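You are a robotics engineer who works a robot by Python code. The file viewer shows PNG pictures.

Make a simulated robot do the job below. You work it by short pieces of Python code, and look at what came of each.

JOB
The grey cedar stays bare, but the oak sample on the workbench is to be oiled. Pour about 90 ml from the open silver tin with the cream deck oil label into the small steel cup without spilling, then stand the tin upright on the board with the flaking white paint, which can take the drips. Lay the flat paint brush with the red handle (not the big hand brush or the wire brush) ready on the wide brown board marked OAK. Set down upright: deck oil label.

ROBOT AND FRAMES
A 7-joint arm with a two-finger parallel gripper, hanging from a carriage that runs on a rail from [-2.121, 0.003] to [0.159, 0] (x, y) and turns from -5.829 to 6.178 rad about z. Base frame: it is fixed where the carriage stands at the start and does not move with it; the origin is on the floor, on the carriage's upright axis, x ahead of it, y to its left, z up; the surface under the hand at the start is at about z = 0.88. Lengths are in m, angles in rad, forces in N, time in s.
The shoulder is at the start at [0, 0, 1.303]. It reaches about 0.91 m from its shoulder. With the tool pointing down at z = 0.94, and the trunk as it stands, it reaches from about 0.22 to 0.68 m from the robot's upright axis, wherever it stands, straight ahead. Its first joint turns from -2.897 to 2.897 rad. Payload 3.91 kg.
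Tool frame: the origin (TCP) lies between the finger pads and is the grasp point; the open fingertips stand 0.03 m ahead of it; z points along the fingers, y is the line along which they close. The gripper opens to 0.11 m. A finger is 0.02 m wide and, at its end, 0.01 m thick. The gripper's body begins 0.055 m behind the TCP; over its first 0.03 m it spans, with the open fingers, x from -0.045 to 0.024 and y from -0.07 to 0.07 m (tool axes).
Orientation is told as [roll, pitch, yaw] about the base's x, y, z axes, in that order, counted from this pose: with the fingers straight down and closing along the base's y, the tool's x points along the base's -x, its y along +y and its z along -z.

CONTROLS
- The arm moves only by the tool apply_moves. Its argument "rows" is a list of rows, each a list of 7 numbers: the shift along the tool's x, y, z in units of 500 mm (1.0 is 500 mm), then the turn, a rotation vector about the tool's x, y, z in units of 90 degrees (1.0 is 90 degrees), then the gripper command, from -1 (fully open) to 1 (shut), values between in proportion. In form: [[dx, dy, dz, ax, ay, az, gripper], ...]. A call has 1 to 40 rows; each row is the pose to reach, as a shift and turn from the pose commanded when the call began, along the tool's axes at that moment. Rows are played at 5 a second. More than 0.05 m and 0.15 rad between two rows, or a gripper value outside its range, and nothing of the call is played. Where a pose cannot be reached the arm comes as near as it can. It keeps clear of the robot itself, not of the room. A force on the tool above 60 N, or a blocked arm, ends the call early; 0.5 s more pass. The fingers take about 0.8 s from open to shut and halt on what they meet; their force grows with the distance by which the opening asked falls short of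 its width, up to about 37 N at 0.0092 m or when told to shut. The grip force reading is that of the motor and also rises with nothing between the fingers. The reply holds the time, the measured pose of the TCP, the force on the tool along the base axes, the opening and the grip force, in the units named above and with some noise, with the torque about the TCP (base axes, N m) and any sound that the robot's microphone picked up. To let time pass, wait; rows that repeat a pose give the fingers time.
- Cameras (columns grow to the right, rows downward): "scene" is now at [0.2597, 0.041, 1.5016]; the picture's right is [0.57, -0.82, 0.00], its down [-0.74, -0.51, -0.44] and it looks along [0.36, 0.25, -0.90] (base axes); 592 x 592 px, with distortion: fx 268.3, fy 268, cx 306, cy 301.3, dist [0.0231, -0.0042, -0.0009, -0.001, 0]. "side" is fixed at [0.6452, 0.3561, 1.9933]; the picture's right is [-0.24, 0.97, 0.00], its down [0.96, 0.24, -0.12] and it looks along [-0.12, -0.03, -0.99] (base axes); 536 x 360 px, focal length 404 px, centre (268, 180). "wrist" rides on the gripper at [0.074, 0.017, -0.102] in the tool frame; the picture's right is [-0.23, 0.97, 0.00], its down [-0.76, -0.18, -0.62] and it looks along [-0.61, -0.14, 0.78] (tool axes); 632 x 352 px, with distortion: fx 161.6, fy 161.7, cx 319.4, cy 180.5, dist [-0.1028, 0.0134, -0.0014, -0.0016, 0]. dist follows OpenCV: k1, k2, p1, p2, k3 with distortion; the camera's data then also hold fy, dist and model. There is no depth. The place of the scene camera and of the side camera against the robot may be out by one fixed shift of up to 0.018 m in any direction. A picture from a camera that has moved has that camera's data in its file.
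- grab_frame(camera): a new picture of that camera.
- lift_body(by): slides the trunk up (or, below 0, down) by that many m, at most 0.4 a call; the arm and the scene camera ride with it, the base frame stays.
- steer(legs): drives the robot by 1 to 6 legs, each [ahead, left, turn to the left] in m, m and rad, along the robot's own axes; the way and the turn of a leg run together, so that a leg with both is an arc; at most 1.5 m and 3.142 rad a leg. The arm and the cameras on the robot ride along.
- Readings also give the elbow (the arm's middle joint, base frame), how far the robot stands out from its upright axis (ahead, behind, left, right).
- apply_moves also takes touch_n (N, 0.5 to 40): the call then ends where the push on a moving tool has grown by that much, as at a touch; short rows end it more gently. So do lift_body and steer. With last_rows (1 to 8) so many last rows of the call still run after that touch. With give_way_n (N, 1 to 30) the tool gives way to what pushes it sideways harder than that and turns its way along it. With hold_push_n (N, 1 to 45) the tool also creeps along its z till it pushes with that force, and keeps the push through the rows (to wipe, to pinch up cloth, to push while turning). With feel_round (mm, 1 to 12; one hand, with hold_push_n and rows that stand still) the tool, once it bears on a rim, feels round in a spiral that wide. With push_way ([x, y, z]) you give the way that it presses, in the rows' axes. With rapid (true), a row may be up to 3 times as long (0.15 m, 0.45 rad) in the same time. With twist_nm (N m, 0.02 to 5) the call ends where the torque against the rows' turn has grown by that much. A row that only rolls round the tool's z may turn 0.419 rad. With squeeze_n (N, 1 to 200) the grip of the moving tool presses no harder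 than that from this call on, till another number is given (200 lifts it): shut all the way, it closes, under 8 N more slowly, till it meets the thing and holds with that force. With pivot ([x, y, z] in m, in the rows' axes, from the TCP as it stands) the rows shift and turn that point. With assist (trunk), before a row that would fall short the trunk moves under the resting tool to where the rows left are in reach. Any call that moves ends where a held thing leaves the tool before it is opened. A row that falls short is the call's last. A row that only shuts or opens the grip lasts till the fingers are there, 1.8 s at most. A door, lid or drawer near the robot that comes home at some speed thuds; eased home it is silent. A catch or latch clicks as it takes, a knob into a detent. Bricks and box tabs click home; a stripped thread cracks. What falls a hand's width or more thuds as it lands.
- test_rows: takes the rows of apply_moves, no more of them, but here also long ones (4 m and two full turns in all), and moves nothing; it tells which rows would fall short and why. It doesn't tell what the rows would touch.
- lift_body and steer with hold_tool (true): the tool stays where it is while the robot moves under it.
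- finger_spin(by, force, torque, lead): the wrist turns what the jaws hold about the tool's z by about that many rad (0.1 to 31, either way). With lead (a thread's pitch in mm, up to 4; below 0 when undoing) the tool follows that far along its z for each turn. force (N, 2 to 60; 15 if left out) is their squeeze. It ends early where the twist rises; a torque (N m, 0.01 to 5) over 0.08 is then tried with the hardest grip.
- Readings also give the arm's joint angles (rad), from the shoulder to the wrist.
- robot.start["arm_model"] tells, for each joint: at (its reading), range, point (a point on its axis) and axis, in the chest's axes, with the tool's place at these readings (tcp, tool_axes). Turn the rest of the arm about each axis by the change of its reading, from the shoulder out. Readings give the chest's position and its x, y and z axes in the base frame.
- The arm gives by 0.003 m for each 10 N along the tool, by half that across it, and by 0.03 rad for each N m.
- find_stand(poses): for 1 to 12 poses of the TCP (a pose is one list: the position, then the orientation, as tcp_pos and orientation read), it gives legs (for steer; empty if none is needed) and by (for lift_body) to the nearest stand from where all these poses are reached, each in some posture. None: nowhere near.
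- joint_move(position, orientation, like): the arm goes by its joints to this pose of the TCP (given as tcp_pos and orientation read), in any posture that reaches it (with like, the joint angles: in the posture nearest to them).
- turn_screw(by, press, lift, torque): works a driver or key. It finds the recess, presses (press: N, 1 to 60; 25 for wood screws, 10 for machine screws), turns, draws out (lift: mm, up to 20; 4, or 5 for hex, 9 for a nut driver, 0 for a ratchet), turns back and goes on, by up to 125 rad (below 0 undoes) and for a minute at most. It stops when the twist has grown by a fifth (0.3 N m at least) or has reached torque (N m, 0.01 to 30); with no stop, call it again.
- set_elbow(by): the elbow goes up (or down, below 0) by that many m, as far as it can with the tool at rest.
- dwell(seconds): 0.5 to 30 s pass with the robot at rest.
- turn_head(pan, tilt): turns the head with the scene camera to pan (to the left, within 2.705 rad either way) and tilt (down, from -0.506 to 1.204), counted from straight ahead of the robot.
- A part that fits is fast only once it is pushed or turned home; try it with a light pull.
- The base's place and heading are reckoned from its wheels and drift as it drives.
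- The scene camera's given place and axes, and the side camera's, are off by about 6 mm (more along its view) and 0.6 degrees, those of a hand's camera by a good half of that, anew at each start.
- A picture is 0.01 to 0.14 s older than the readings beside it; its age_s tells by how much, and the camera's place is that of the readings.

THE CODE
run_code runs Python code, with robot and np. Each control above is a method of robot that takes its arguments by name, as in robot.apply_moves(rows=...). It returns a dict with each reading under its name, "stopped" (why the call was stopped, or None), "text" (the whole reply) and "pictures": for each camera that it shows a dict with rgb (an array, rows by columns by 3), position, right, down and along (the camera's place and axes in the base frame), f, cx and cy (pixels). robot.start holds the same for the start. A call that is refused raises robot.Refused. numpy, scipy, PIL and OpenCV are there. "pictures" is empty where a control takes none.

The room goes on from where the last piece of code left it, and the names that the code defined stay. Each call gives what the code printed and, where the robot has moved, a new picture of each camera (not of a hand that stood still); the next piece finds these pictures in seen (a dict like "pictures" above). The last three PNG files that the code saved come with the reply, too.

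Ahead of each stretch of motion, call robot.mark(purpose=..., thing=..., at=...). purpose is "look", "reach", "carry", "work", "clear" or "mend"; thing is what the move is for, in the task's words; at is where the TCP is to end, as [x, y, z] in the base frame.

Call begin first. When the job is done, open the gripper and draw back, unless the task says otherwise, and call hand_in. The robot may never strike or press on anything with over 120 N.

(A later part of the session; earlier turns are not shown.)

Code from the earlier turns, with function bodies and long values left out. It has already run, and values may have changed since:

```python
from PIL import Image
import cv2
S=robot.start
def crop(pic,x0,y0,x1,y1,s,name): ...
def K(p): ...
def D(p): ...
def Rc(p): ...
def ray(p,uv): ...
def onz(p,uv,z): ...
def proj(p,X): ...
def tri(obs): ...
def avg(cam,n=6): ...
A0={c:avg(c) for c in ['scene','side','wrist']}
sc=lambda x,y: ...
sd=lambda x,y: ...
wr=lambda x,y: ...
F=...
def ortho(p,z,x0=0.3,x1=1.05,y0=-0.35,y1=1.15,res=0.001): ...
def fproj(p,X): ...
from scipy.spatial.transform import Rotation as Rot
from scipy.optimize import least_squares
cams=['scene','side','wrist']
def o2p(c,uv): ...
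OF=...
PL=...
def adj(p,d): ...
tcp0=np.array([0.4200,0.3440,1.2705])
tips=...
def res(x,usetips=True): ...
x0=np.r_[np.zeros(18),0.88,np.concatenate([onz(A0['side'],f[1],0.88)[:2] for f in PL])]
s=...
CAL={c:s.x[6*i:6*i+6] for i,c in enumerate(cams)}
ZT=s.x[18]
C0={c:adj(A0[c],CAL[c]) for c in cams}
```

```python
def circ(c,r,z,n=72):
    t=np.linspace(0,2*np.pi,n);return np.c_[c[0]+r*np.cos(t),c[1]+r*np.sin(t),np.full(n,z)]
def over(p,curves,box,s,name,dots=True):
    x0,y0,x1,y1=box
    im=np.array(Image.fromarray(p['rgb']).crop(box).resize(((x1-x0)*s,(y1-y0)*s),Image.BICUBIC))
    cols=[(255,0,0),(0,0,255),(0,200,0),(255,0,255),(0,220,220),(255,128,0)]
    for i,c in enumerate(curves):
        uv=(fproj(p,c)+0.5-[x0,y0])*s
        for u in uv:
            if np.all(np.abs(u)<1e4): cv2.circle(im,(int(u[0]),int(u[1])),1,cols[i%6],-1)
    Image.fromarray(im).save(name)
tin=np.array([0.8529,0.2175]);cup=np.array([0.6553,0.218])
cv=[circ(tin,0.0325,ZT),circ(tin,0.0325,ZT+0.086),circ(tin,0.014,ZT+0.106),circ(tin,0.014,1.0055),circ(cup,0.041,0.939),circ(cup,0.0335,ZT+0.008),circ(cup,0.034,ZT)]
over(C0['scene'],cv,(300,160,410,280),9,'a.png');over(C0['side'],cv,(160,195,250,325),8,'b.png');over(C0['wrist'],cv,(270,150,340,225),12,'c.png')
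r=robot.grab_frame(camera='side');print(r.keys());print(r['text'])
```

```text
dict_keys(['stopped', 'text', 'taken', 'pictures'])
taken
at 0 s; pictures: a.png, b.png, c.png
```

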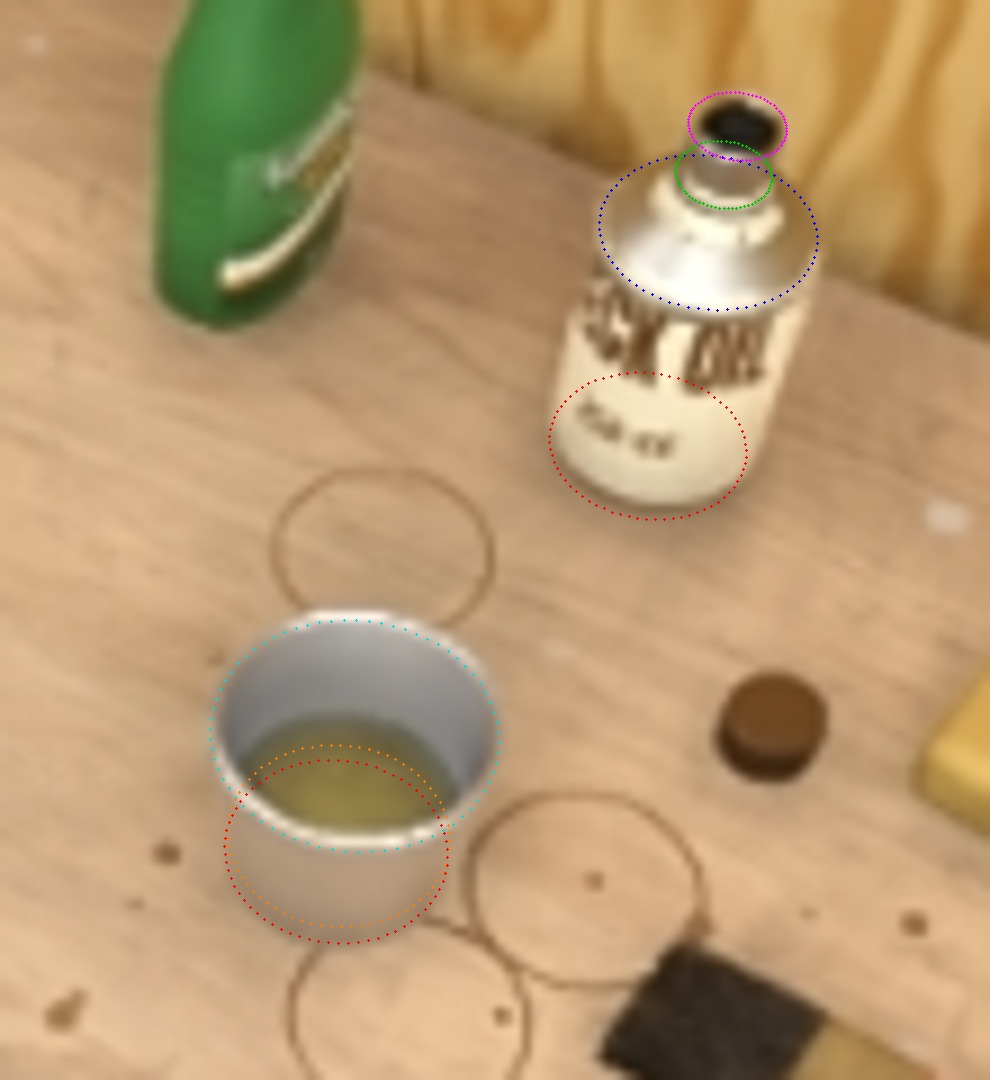

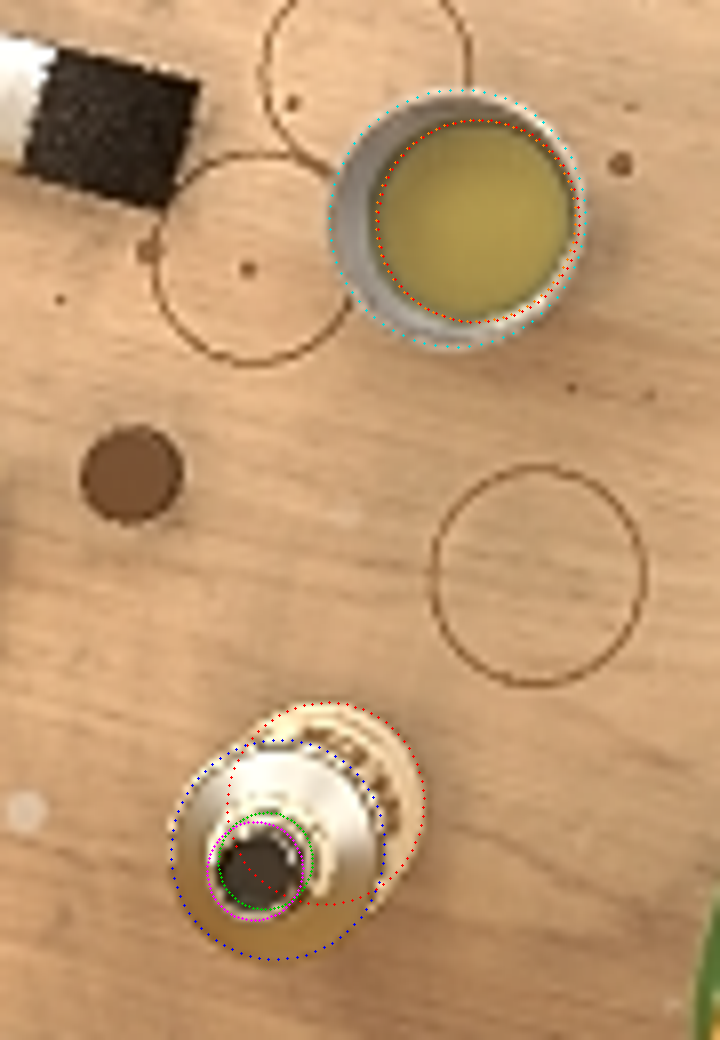

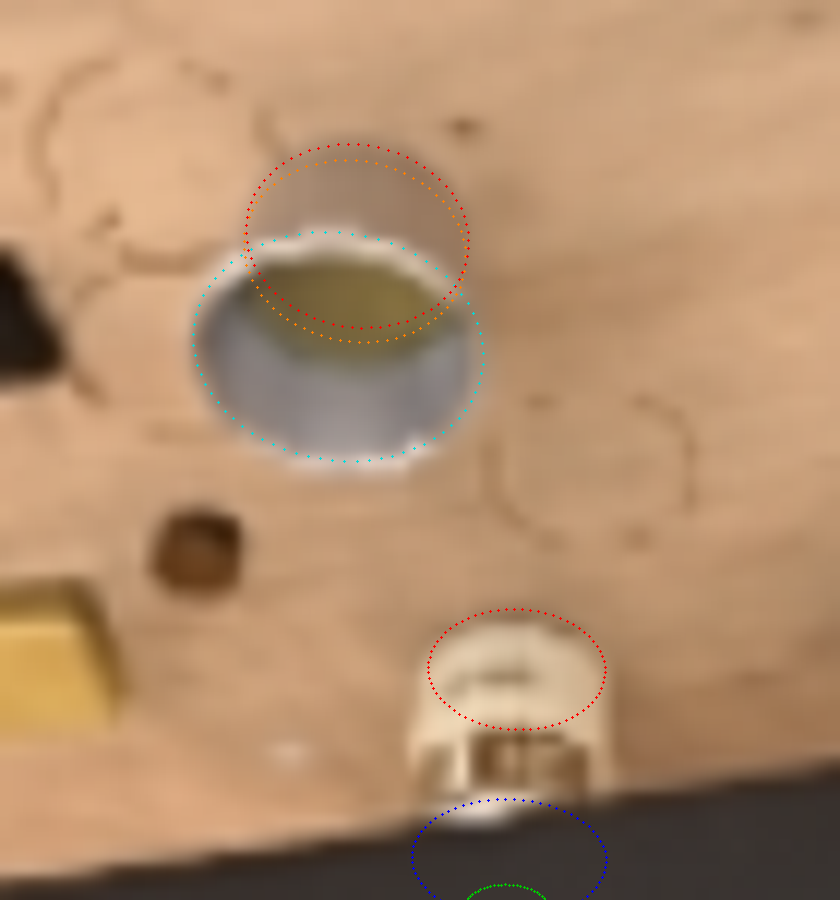

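```python
from scipy.spatial.transform import Slerp
AM=S['arm_model'];qa=np.array(AM['at']);rng_=np.array(AM['range']);pts=np.array(AM['point']);axs=np.array(AM['axis']);axs/=np.linalg.norm(axs,axis=1)[:,None]
Rt0=np.array(AM['tool_axes']).T
def fk(q,ch,hd=0):
    R=Rot.from_euler('z',hd).as_matrix();t=np.array(ch,float);Ps=[];As=[]
    for i in range(7):
        Ps.append(R@pts[i]+t);As.append(R@axs[i])
        Ri=Rot.from_rotvec(axs[i]*(q[i]-qa[i])).as_matrix()
        t=t+R@(pts[i]-Ri@pts[i]);R=R@Ri
    return R@np.array(AM['tcp'])+t,R@Rt0,np.array(Ps),np.array(As)
def ik(q,p,R,ch,hd=0,it=40,k=0.0):
    q=q.copy();mid=rng_.mean(1);half=(rng_[:,1]-rng_[:,0])/2
    for n in range(it):
        pc,Rc_,Ps,As=fk(q,ch,hd)
        e=np.r_[p-pc,0.3*Rot.from_matrix(R@Rc_.T).as_rotvec()]
        J=np.r_[np.cross(As,pc-Ps).T,0.3*As.T]
        Ji=J.T@np.linalg.inv(J@J.T+1e-4*np.eye(6))
        u=(q-mid)/half;g=-np.sign(u)*np.maximum(np.abs(u)-0.8,0)*0.5
        dq=Ji@e+(np.eye(7)-Ji@J)@g*(n<5)
        q=np.clip(q+dq*min(1,0.3/max(1e-9,np.abs(dq).max())),rng_[:,0],rng_[:,1])
        if n>5 and np.linalg.norm(e)<1e-4:break
    return q,np.linalg.norm(e)
rad=np.radians
def Rside(az,pitch,top=True):
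    z=np.array([np.cos(rad(pitch)),0,-np.sin(rad(pitch))]);y=np.array([0,-1. if top else 1.,0]);x=np.cross(y,z)
    return Rot.from_euler('z',rad(az)).as_matrix()@np.c_[x,y,z]
Rdown=np.diag([-1.,1,-1])
def ori2R(o): return Rot.from_euler('xyz',o).as_matrix()@Rdown
def R2ori(R): return Rot.from_matrix(R@Rdown.T).as_euler('xyz')
def rv(a,ang): a=np.array(a,float);return Rot.from_rotvec(a/np.linalg.norm(a)*rad(ang)).as_matrix()
def track(q,path,ch,hd=0,show=4):
    out=[]
    for i,(p,R) in enumerate(path):
        q,e=ik(q,np.array(p),R,ch,hd);out.append((q,e))
        if show and (i%show==show-1 or i==len(path)-1): print(' ',i,np.round(q,2),round(e,3),'el',np.round(fk(q,ch,hd)[2][3],2),'wr',np.round(fk(q,ch,hd)[2][5],2))
    return q
ch=np.array([0.155,0,1.303]);ps=tcp0+[0.155,0,0]
for top,sgn in [(False,0),(True,1),(True,-1)]:
  for az in [10]:
    pit=45 if not top else 28
    print('top',top,sgn,az)
    g=np.r_[tin,0.935]
    path=[(ps+(g-ps)*t,Rside(az*t,90+(pit-90)*t,False)@rv([0,0,1],180*sgn*t)) for t in np.linspace(0,1,20)]
    q=track(qa,path,ch,show=5)
    Rg=path[-1][1]
    for d in [1,-1]:
        print('  tilt to',d)
        dv=d*np.array([-np.sin(rad(az)),np.cos(rad(az)),0]);ax=np.cross([0,0,1],dv)
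        pe=np.r_[cup,0.99]-dv*0.08
        track(q,[(g+(pe-g)*min(1,2*t),rv(ax,100*t)@Rg) for t in np.linspace(0,1,20)],ch,show=10)
```

```text
top False 0 10
  4 [-1.38  1.68  1.42  1.54 -1.64 -1.56 -0.21] 0.0 el [0.26 0.34 1.35] wr [0.6  0.32 1.4 ]
  9 [-1.29  1.52  1.52  1.55 -1.39 -1.27 -0.36] 0.0 el [0.29 0.33 1.29] wr [0.63 0.28 1.3 ]
  14 [-1.15  1.36  1.62  1.44 -1.09 -0.98 -0.52] 0.0 el [0.33 0.3  1.23] wr [0.67 0.24 1.19]
  19 [-0.94  1.18  1.64  1.15 -0.74 -0.68 -0.71] 0.0 el [0.38 0.24 1.17] wr [0.71 0.19 1.08]
  tilt to 1
  9 [-1.62  0.97  1.74  1.86 -1.24 -0.56 -0.66] 0.0 el [0.18 0.29 1.1 ] wr [0.52 0.22 1.09]
  19 [-1.72  0.48  1.52  1.58 -2.2  -0.8  -0.04] 0.0 el [0.17 0.17 0.99] wr [0.5  0.25 0.96]
  tilt to -1
  9 [-1.38  1.35  2.02  1.93 -0.07 -1.33 -0.82] 0.0 el [0.25 0.33 1.21] wr [0.53 0.16 1.09]
  19 [-1.26  1.19  2.2   1.71  0.6  -1.71 -0.37] 0.0 el [0.28 0.3  1.15] wr [0.52 0.13 0.96]
top True 1 10
  4 [-1.41  1.63  1.38  1.59 -1.59 -1.54  0.44] 0.0 el [0.25 0.34 1.33] wr [0.59 0.32 1.4 ]
  9 [-1.36  1.47  1.51  1.65 -1.28 -1.16  1.08] 0.0 el [0.27 0.34 1.27] wr [0.61 0.28 1.29]
  14 [-1.24  1.38  1.73  1.56 -0.86 -0.75  1.57] 0.0 el [0.3  0.32 1.23] wr [0.63 0.23 1.17]
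  19 [-1.    1.19  1.83  1.23 -0.09 -0.48  1.74] 0.0 el [0.36 0.26 1.16] wr [0.67 0.19 1.03]
  tilt to 1
  9 [-1.66  0.99  1.92  1.95 -0.23 -0.33  1.54] 0.0 el [0.16 0.29 1.1 ] wr [0.49 0.18 1.05]
  19 [-1.75  0.86  1.99  1.77 -0.57  0.26  1.21] 0.0 el [0.14 0.26 1.06] wr [0.47 0.2  0.97]
  tilt to -1
  9 [-1.47  1.39  2.16  1.94  0.28 -1.08  2.1 ] 0.0 el [0.22 0.34 1.22] wr [0.49 0.19 1.05]
  19 [-1.35  1.31  2.32  1.8   0.69 -1.46  2.66] 0.0 el [0.25 0.32 1.19] wr [0.48 0.17 0.97]
top True -1 10
  4 [-1.41  1.66  1.41  1.59 -1.61 -1.51 -0.89] 0.0 el [0.25 0.34 1.34] wr [0.59 0.32 1.4 ]
  9 [-1.36  1.46  1.5   1.65 -1.27 -1.18 -1.89] 0.0 el [0.27 0.34 1.27] wr [0.61 0.28 1.29]
  14 [-1.22  1.01  1.35  1.56 -0.71 -1.01 -2.72] 0.0 el [0.29 0.28 1.12] wr [0.63 0.23 1.17]
  19 [-0.51  0.52  0.26  1.23 -0.25 -0.66 -3.  ] 0.0 el [0.34 0.09 1.01] wr [0.67 0.19 1.03]
  tilt to 1
  9 [ 0.86  0.31 -1.58  1.95 -0.72 -1.22 -3.  ] 0.0 el [ 0.25 -0.06  0.96] wr [0.49 0.18 1.05]
  19 [ 0.41  1.18 -2.19  1.77 -0.48 -1.94 -2.83] 0.0 el [ 0.46 -0.1   1.15] wr [0.47 0.2  0.97]
  tilt to -1
  9 [-0.33  0.04 -0.2   1.94  0.03 -0.73 -2.27] 0.0 el [0.2  0.02 0.95] wr [0.49 0.19 1.05]
  19 [-0.35 -0.04 -0.14  1.8   1.03 -0.2  -2.43] 0.0 el [0.17 0.01 0.95] wr [0.48 0.17 0.97]
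at 0 s; pictures: none, as the robot has not moved
```

```python
w=C0['wrist'];Rw=Rc(w)
def boxc(c,R,lo,hi,n=12):
    out=[]
    for a in range(3):
        b,c2=[i for i in range(3) if i!=a]
        for u in (lo[b],hi[b]):
            for v in (lo[c2],hi[c2]):
                for t in np.linspace(lo[a],hi[a],n):
                    x=np.zeros(3);x[a]=t;x[b]=u;x[c2]=v;out.append(c+R@x)
    return np.array(out)
cb=boxc(w['position'],Rw.T,[-0.016,-0.016,-0.025],[0.016,0.016,0])
gb=boxc(tcp0,Rdown,[-0.045,-0.07,-0.085],[0.024,0.07,-0.055],20)
over(C0['scene'],[cb,gb],(0,0,250,210),4,'a.png');over(C0['side'],[cb,gb],(230,0,370,140),7,'b.png')
```

```text
at 0 s; pictures: a.png, b.png
```

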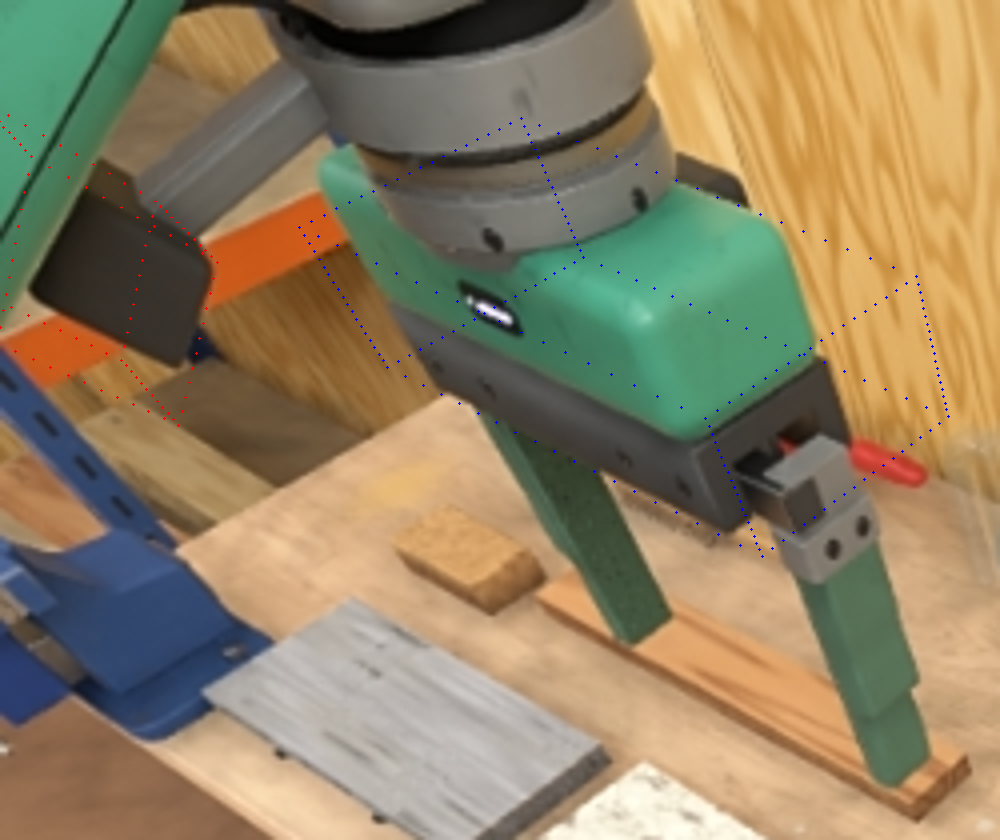

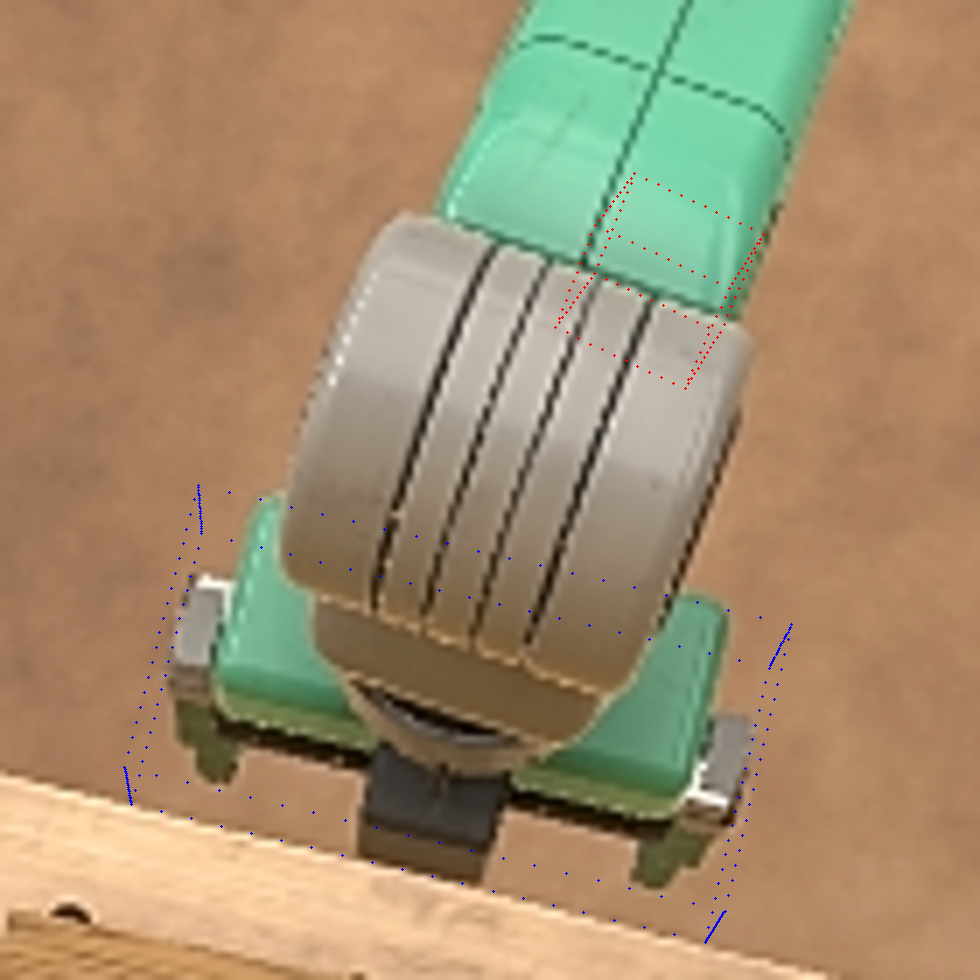

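```python
robot.mark(purpose='reach',thing='open silver tin with the cream deck oil label',at=[0.848,0.216,0.936])
r=robot.steer(legs=[[0.15,0,0]]);print(r['text'])
last=r
A1={c:avg(c) for c in cams}
for c,n in zip(cams,'abc'):
    print(A1[c]['position'])
    Image.fromarray(ortho(adj(A1[c],CAL[c]),ZT)).save(n+'.png')
```

```text
time: 1.6
tcp_pos: [0.5708, 0.3438, 1.2706]
orientation: [-0.001, 0.003, 0.001]
contact_force: [-0.5, -0.1, 0.7]
torque: [0.02, 0.0, -0.01]
gripper_width: 0.1101
grip_force: 0.0
joint angles: [-1.363, 1.6, 1.133, 1.468, -1.557, -2.011, -0.108]
elbow: [0.2547, 0.3394, 1.3294]
trunk travel left (down, up): [-0.225, 0.355]
robot x, y, heading: [0.1499, -0.0015, -0.002]
stands out: [0.465, 0.094, 0.419, 0.094]
chest position: [0.1499, 0.0003, 1.3029]
chest axes: [[1.0, -0.0008, 0.0], [0.0008, 1.0, 0.0], [0.0, 0.0, 1.0]]
head pan, tilt: [0.6, 1.117]
[0.4095 0.0408 1.5016]
[0.6452 0.3561 1.9933]
[0.4986 0.3612 1.3711]
at 2 s; pictures: scene, wrist, side, a.png, b.png, c.png
```

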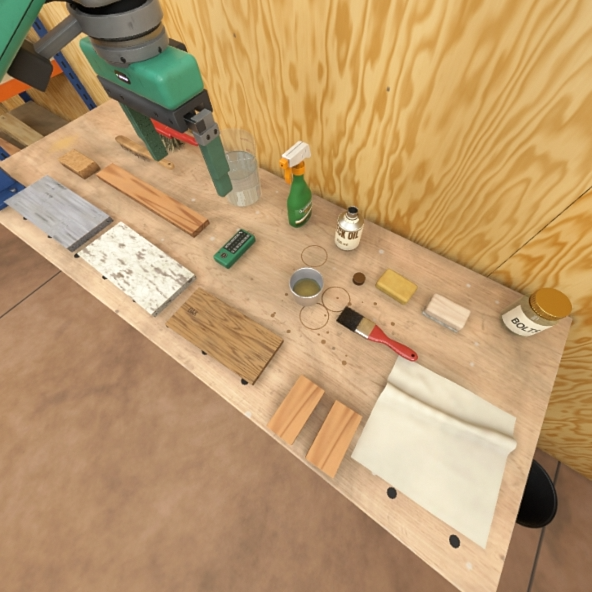

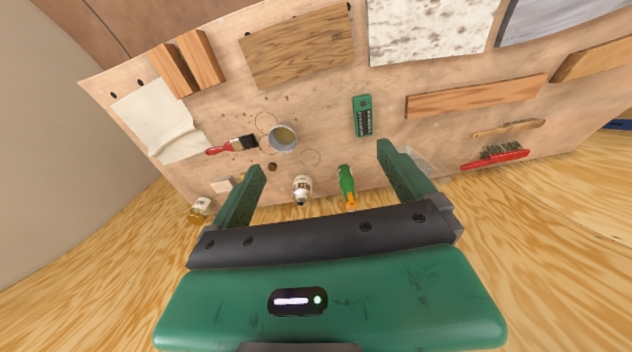

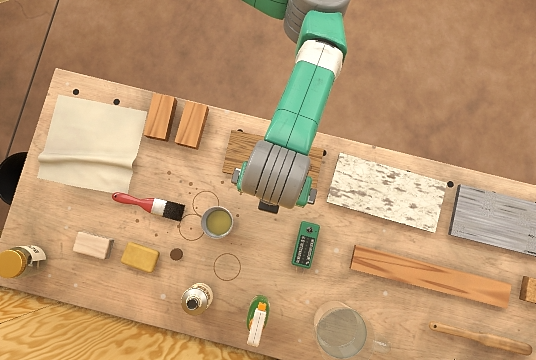

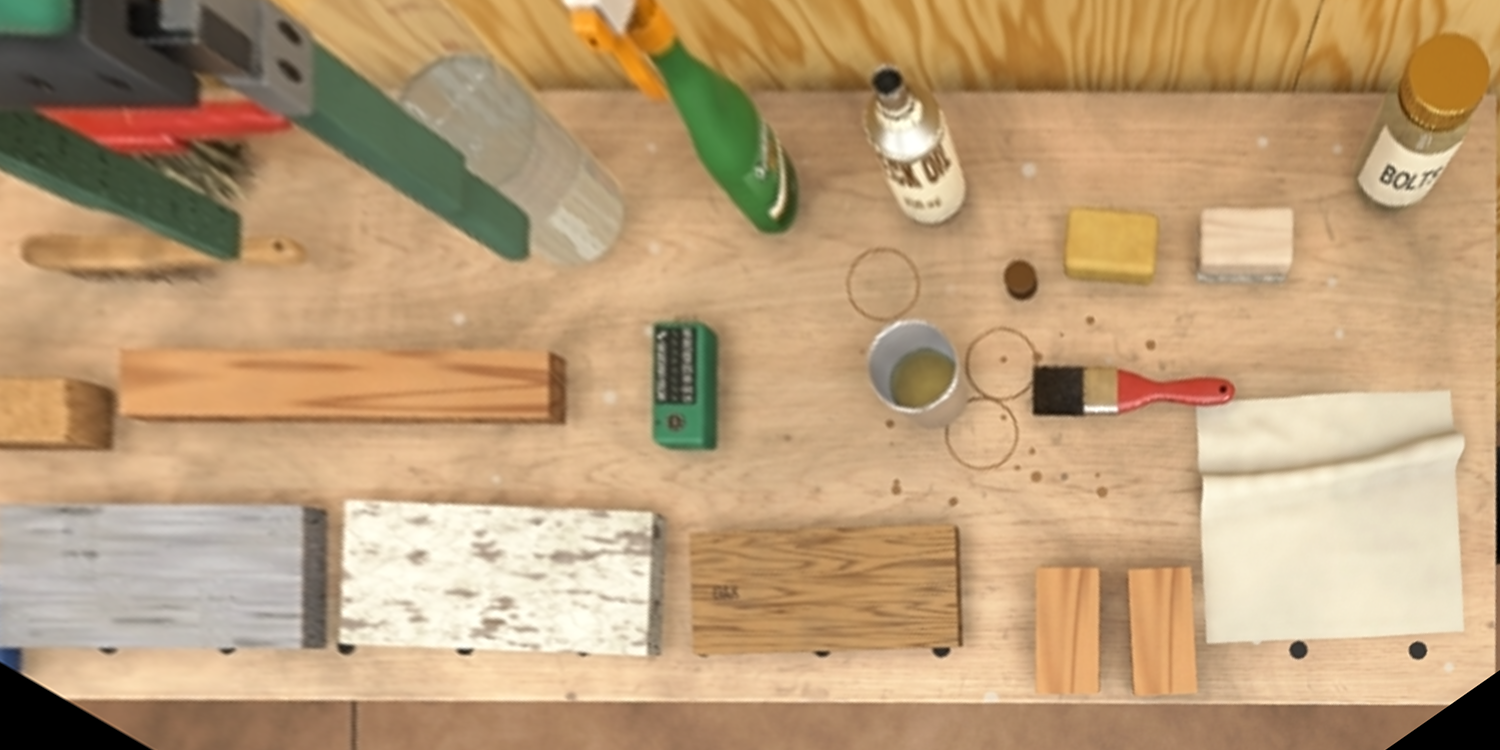

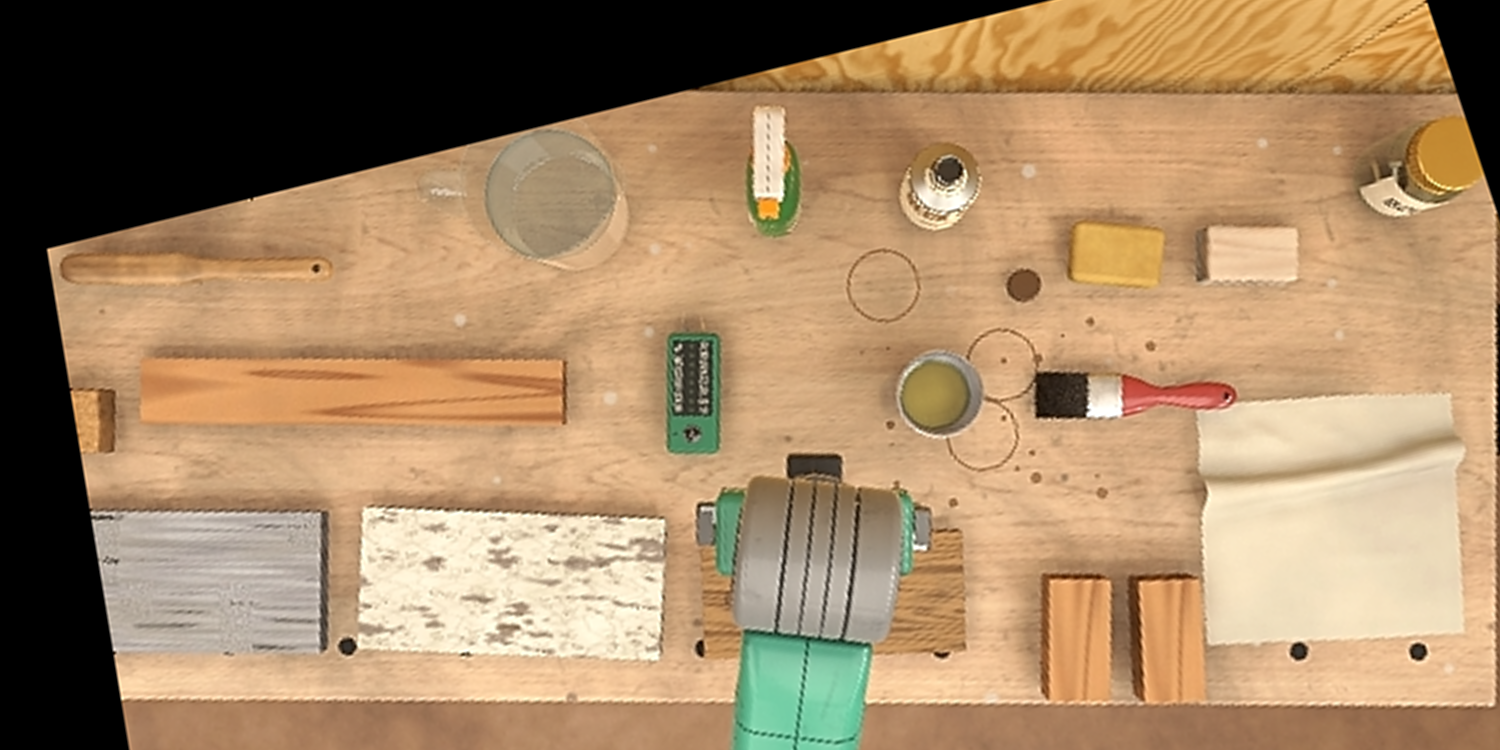

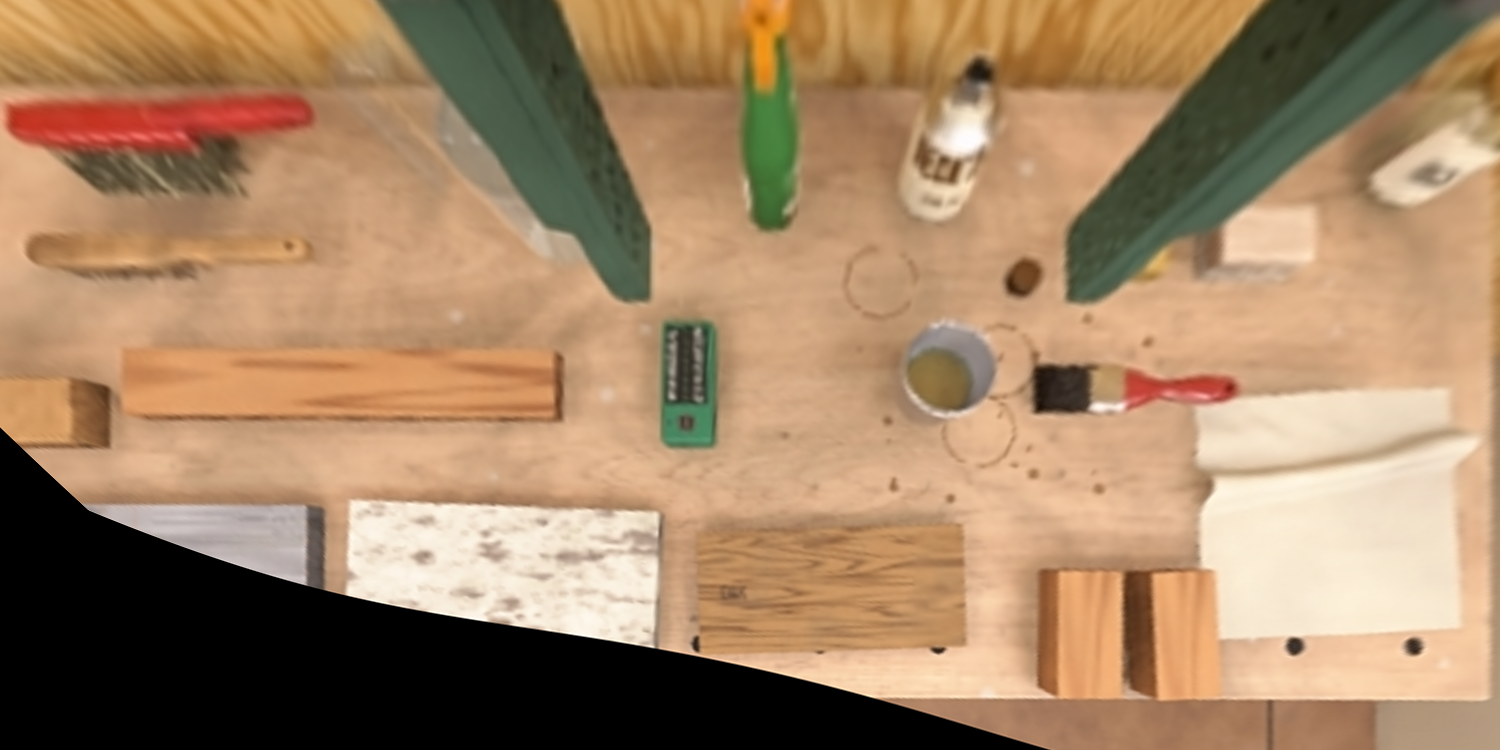

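```python
cmd=[np.array([0.570,0.344,1.2705]),ori2R([-0.001,0.003,0.001])]
ch=np.array([0.15,0,1.303])
def mkrows(path,grip):
    p0,R0=cmd;g=np.broadcast_to(grip,len(path))
    return [[*map(float,R0.T@(np.array(p)-p0)/0.5),*map(float,Rot.from_matrix(R0.T@R).as_rotvec()/(np.pi/2)),float(gi)] for (p,R),gi in zip(path,g)]
def steps(path):
    P=[tuple(cmd)]+list(path)
    return max(np.linalg.norm(np.array(b[0])-a[0]) for a,b in zip(P,P[1:])),max(Rot.from_matrix(a[1].T@b[1]).magnitude() for a,b in zip(P,P[1:]))
LOG=[]
def go(path,grip,quiet=False,**kw):
    global last
    r=robot.apply_moves(rows=mkrows(path,grip),**kw);last=r;LOG.append(r)
    if r['stopped']: cmd[:]=[np.array(r['tcp_pos']),ori2R(r['orientation'])]
    else: cmd[:]=[np.array(path[-1][0],float),path[-1][1]]
    if not quiet: print(r['text'])
    print('stopped',r['stopped'],'err',np.array(r['tcp_pos'])-path[-1][0],Rot.from_matrix(ori2R(r['orientation'])@path[-1][1].T).as_rotvec())
    return r
def ease(n,a=0.25):
    t=(np.arange(n)+0.5)/n;v=np.minimum(1,np.minimum(t,1-t)/a);return np.cumsum(v)/v.sum()
def bez(P,t):
    P=[np.array(p,float) for p in P]
    while len(P)>1:P=[a+(b-a)*t for a,b in zip(P,P[1:])]
    return P[0]
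def ss(t,a=0,b=1): t=np.clip((t-a)/(b-a),0,1);return t*t*(3-2*t)
AZ,PIT=15,27
Rg=Rside(AZ,PIT);g=np.r_[tin,ZT+0.050]-0.005*Rg[:,2]
pre=g-0.085*Rg[:,2]+[0,0,0.008]
path=[(bez([cmd[0],cmd[0]+[0.08,-0.06,-0.08],pre-0.06*Rg[:,2]+[0,0,0.03],pre],t),Rside(AZ*t,90+(PIT-90)*t,False)@rv([0,0,1],180*t)) for t in ease(30,0.2)]
print(g,pre,steps(path))
print(robot.test_rows(rows=mkrows(path+[(g,Rg)],-1))['text'])
q=track(qa,path,ch)
print(np.round(mkrows(path,-1)[-3:],3))
```

```text
[0.8486 0.2163 0.9354] [0.7754 0.1967 0.982 ] (np.float64(0.01866104080844407), 0.1329033731143467)
every row is in reach
  3 [-1.44  1.81  1.4   1.52 -1.79 -1.69  0.04] 0.0 el [0.23 0.34 1.39] wr [0.57 0.33 1.46]
  7 [-1.44  1.72  1.42  1.65 -1.66 -1.49  0.37] 0.0 el [0.23 0.34 1.36] wr [0.57 0.3  1.41]
  11 [-1.42  1.62  1.49  1.78 -1.44 -1.27  0.7 ] 0.0 el [0.24 0.35 1.32] wr [0.57 0.26 1.35]
  15 [-1.38  1.55  1.63  1.85 -1.15 -1.05  0.98] 0.0 el [0.25 0.34 1.29] wr [0.58 0.22 1.27]
  19 [-1.3   1.51  1.8   1.85 -0.77 -0.87  1.16] 0.0 el [0.28 0.33 1.27] wr [0.58 0.18 1.2 ]
  23 [-1.2   1.46  1.95  1.77 -0.32 -0.79  1.29] 0.0 el [0.31 0.32 1.25] wr [0.59 0.16 1.12]
  27 [-1.13  1.43  2.04  1.68 -0.05 -0.79  1.37] 0.0 el [0.33 0.3  1.23] wr [0.6  0.15 1.08]
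  29 [-1.12  1.42  2.05  1.67 -0.02 -0.79  1.38] 0.0 el [0.33 0.3  1.23] wr [0.6  0.15 1.08]
[[-0.408 -0.295  0.571 -0.952  0.102  1.567 -1.   ]
 [-0.411 -0.295  0.575 -0.967  0.121  1.576 -1.   ]
 [-0.412 -0.294  0.576 -0.971  0.128  1.58  -1.   ]]
at 2 s; pictures: scene, wrist, side
```

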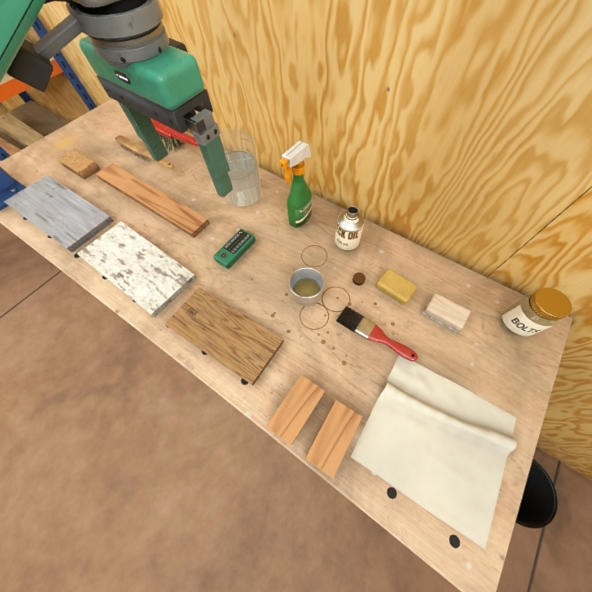

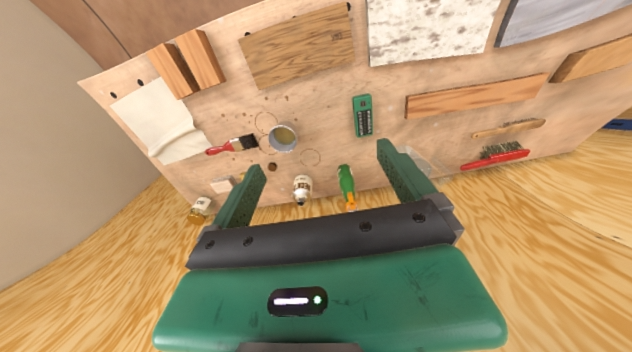

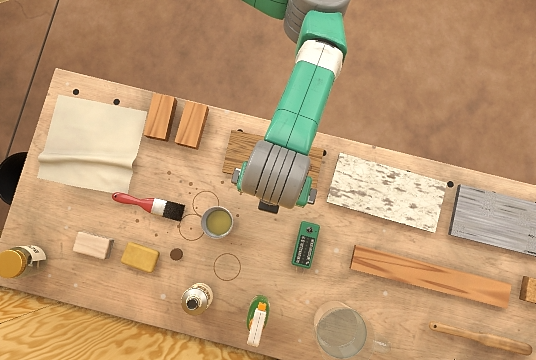

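```python
robot.mark(purpose='reach',thing='open silver tin with the cream deck oil label',at=list(map(float,g)))
r=go(path,-1)
d0=robot.dwell(seconds=1.5);print(d0['text'])
A2={c:avg(c) for c in cams};C2={c:adj(A2[c],CAL[c]) for c in cams}
cv=[circ(tin,0.0325,ZT),circ(tin,0.0325,ZT+0.086),circ(tin,0.014,ZT+0.106),circ(tin,0.014,1.0055),circ(cup,0.041,0.9415),circ([0.764,0.267],0.036,ZT)]
over(C2['wrist'],cv,(150,0,480,260),4,'a.png')
```

```text
time: 8.1
tcp_pos: [0.7771, 0.1956, 0.9823]
orientation: [-0.003, 1.094, -2.879]
contact_force: [-0.3, 1.1, 0.0]
torque: [0.02, 0.0, 0.02]
gripper_width: 0.1101
grip_force: 0.0
joint angles: [-1.169, 1.325, 1.955, 1.669, -0.033, -0.798, 1.543]
elbow: [0.3154, 0.3006, 1.2023]
joints allow a turn about the tool's z of: [2.269, -6.283]
trunk travel left (down, up): [-0.225, 0.355]
robot x, y, heading: [0.151, 0.0035, 0.002]
stands out: [0.673, 0.094, 0.372, 0.094]
chest position: [0.1504, 0.0003, 1.3031]
chest axes: [[1.0, -0.0008, -0.0001], [0.0008, 1.0, 0.0], [0.0001, 0.0, 1.0]]
head pan, tilt: [0.6, 1.117]
stopped None err [ 0.0017 -0.0011  0.0003] [-0.0001  0.0057  0.0035]
time: 9.6
tcp_pos: [0.7771, 0.1956, 0.9824]
orientation: [0.0, 1.099, -2.881]
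contact_force: [-1.0, -0.4, 0.4]
mean force: [-0.12, 0.19, 0.07]
torque: [0.01, -0.01, 0.0]
gripper_width: 0.1101
grip_force: 0.1
joint angles: [-1.169, 1.325, 1.955, 1.669, -0.033, -0.798, 1.543]
elbow: [0.3154, 0.3006, 1.2023]
trunk travel left (down, up): [-0.225, 0.355]
robot x, y, heading: [0.151, 0.0035, 0.002]
stands out: [0.673, 0.094, 0.372, 0.094]
chest position: [0.1509, -0.0003, 1.3031]
chest axes: [[1.0, -0.0008, 0.0], [0.0008, 1.0, 0.0], [0.0, 0.0, 1.0]]
head pan, tilt: [0.6, 1.117]
at 10 s; pictures: scene, wrist, side, a.png
```

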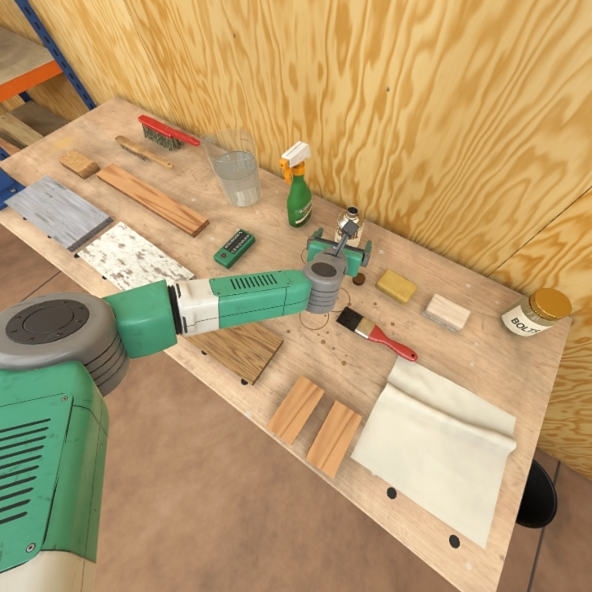

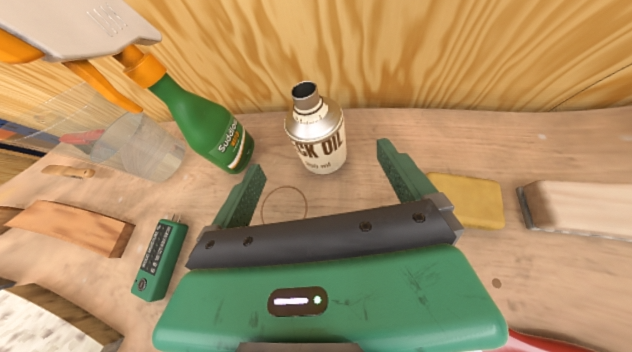

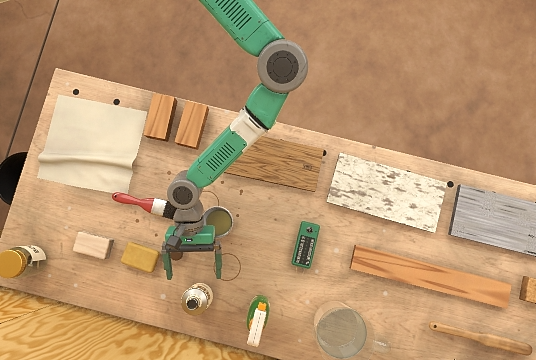

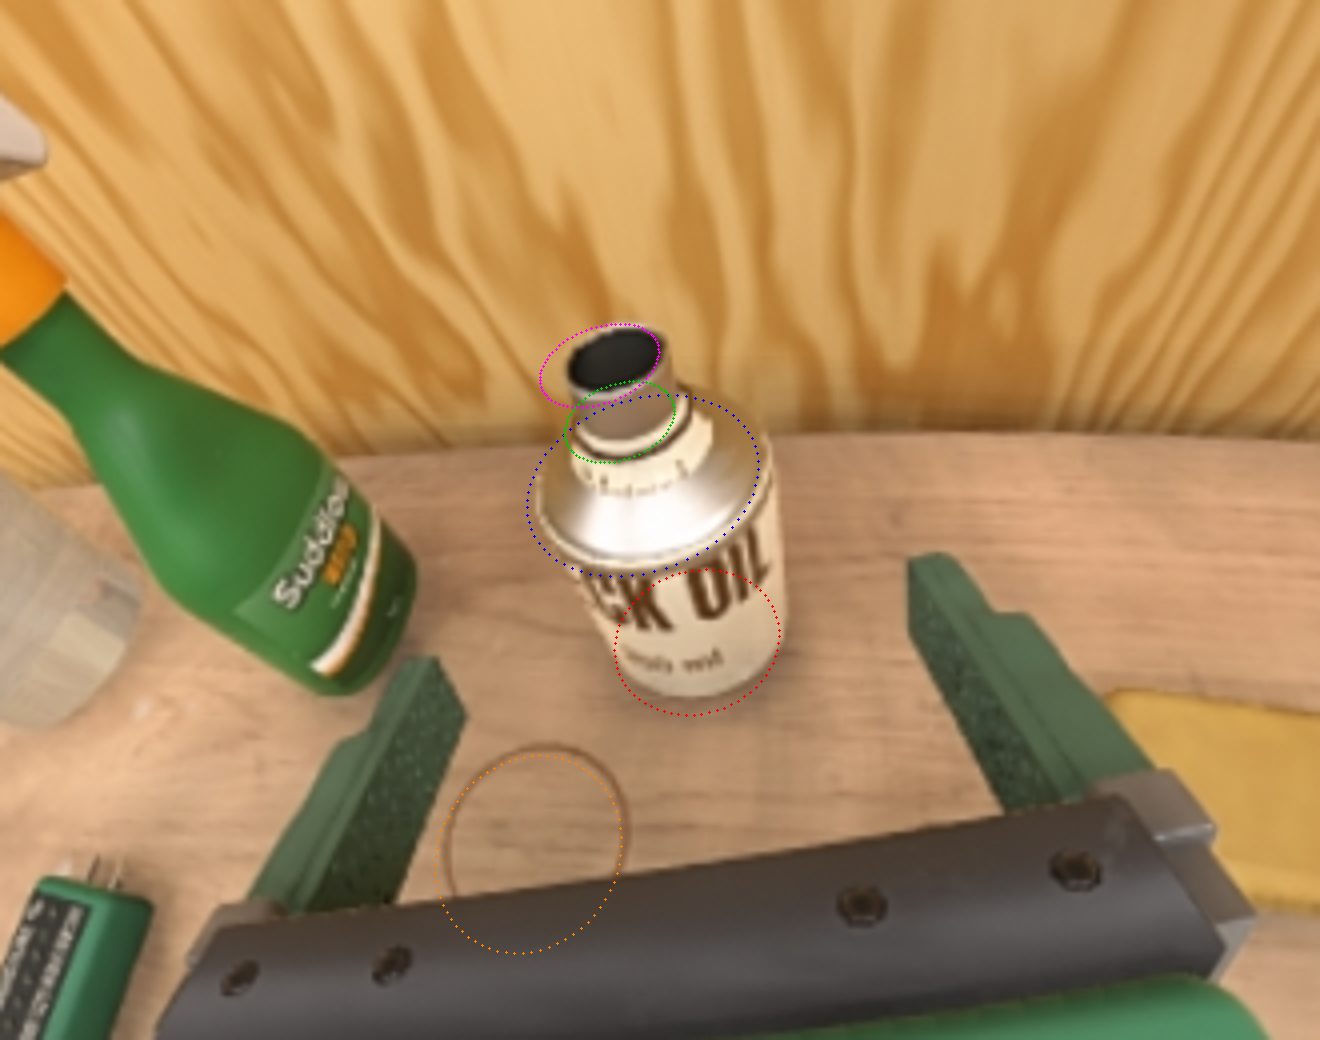

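```python
LM=s.x[19:].reshape(-1,2).copy()
def patch(p,c,half,res=0.001,z=None):
    z=ZT if z is None else z
    a=np.arange(-half,half+1)*res;Y,X=np.meshgrid(c[1]+a,c[0]+a);P=np.c_[X.ravel(),Y.ravel(),np.full(X.size,z)]
    Xc=(P-p['position'])@Rc(p).T
    if (Xc[:,2]<0.02).any() or (np.hypot(Xc[:,0],Xc[:,1])/Xc[:,2]).max()>1.9: return None
    uv=fproj(p,P).astype(np.float32);H,W=p['rgb'].shape[:2]
    if uv.min()<0 or uv[:,0].max()>W-1 or uv[:,1].max()>H-1: return None
    im=cv2.remap(p['rgb'].astype(np.float32).mean(2),uv[:,0].reshape(X.shape),uv[:,1].reshape(X.shape),cv2.INTER_CUBIC)
    return cv2.GaussianBlur(im,(0,0),1.5)-cv2.GaussianBlur(im,(0,0),8)
def match(p,j):
    h=44 if j==16 else 13
    a=patch(C0['side'],LM[j],h);b=patch(p,LM[j],h+8)
    if a is None or b is None or j in(17,18): return None
    m=cv2.matchTemplate(b,a,cv2.TM_CCOEFF_NORMED);i,k=np.unravel_index(m.argmax(),m.shape)
    if m.max()<0.72 or min(i,k)==0 or max(i,k)==16: return None
    f=lambda l,c,r:(l-r)/(2*(l-2*c+r))
    d=np.array([i-8+f(*m[i-1:i+2,k]),k-8+f(*m[i,k-1:k+2])])*1e-3
    return fproj(p,np.r_[LM[j]+d,ZT])[0]
views=[('scene',A0),('side',A0),('wrist',A0),('scene',A1),('wrist',A1),('wrist',A2)]
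OBS=[]
for vi,(c,A) in enumerate(views):
    p=adj(A[c],CAL[c]);n=0
    for j in range(len(LM)):
        u=match(p,j)
        if u is not None: OBS.append((vi,j,u));n+=1
    print(c,n)
camT=np.array([0.074,0.017,-0.102])
print(A2['wrist']['position'],cmd[0]+cmd[1]@camT,np.array(d0['tcp_pos'])+ori2R(d0['orientation'])@camT)
crop(A2['side'],150,205,240,320,9,'a.png');crop(A2['wrist'],270,70,360,180,9,'b.png');crop(A1['scene'],280,195,380,315,9,'c.png')
```

```text
scene 18
side 21
wrist 16
scene 20
wrist 15
wrist 3
[0.7266 0.1641 1.0938] [0.7245 0.1655 1.0943] [0.7262 0.1644 1.0947]
at 10 s; pictures: a.png, b.png, c.png
```

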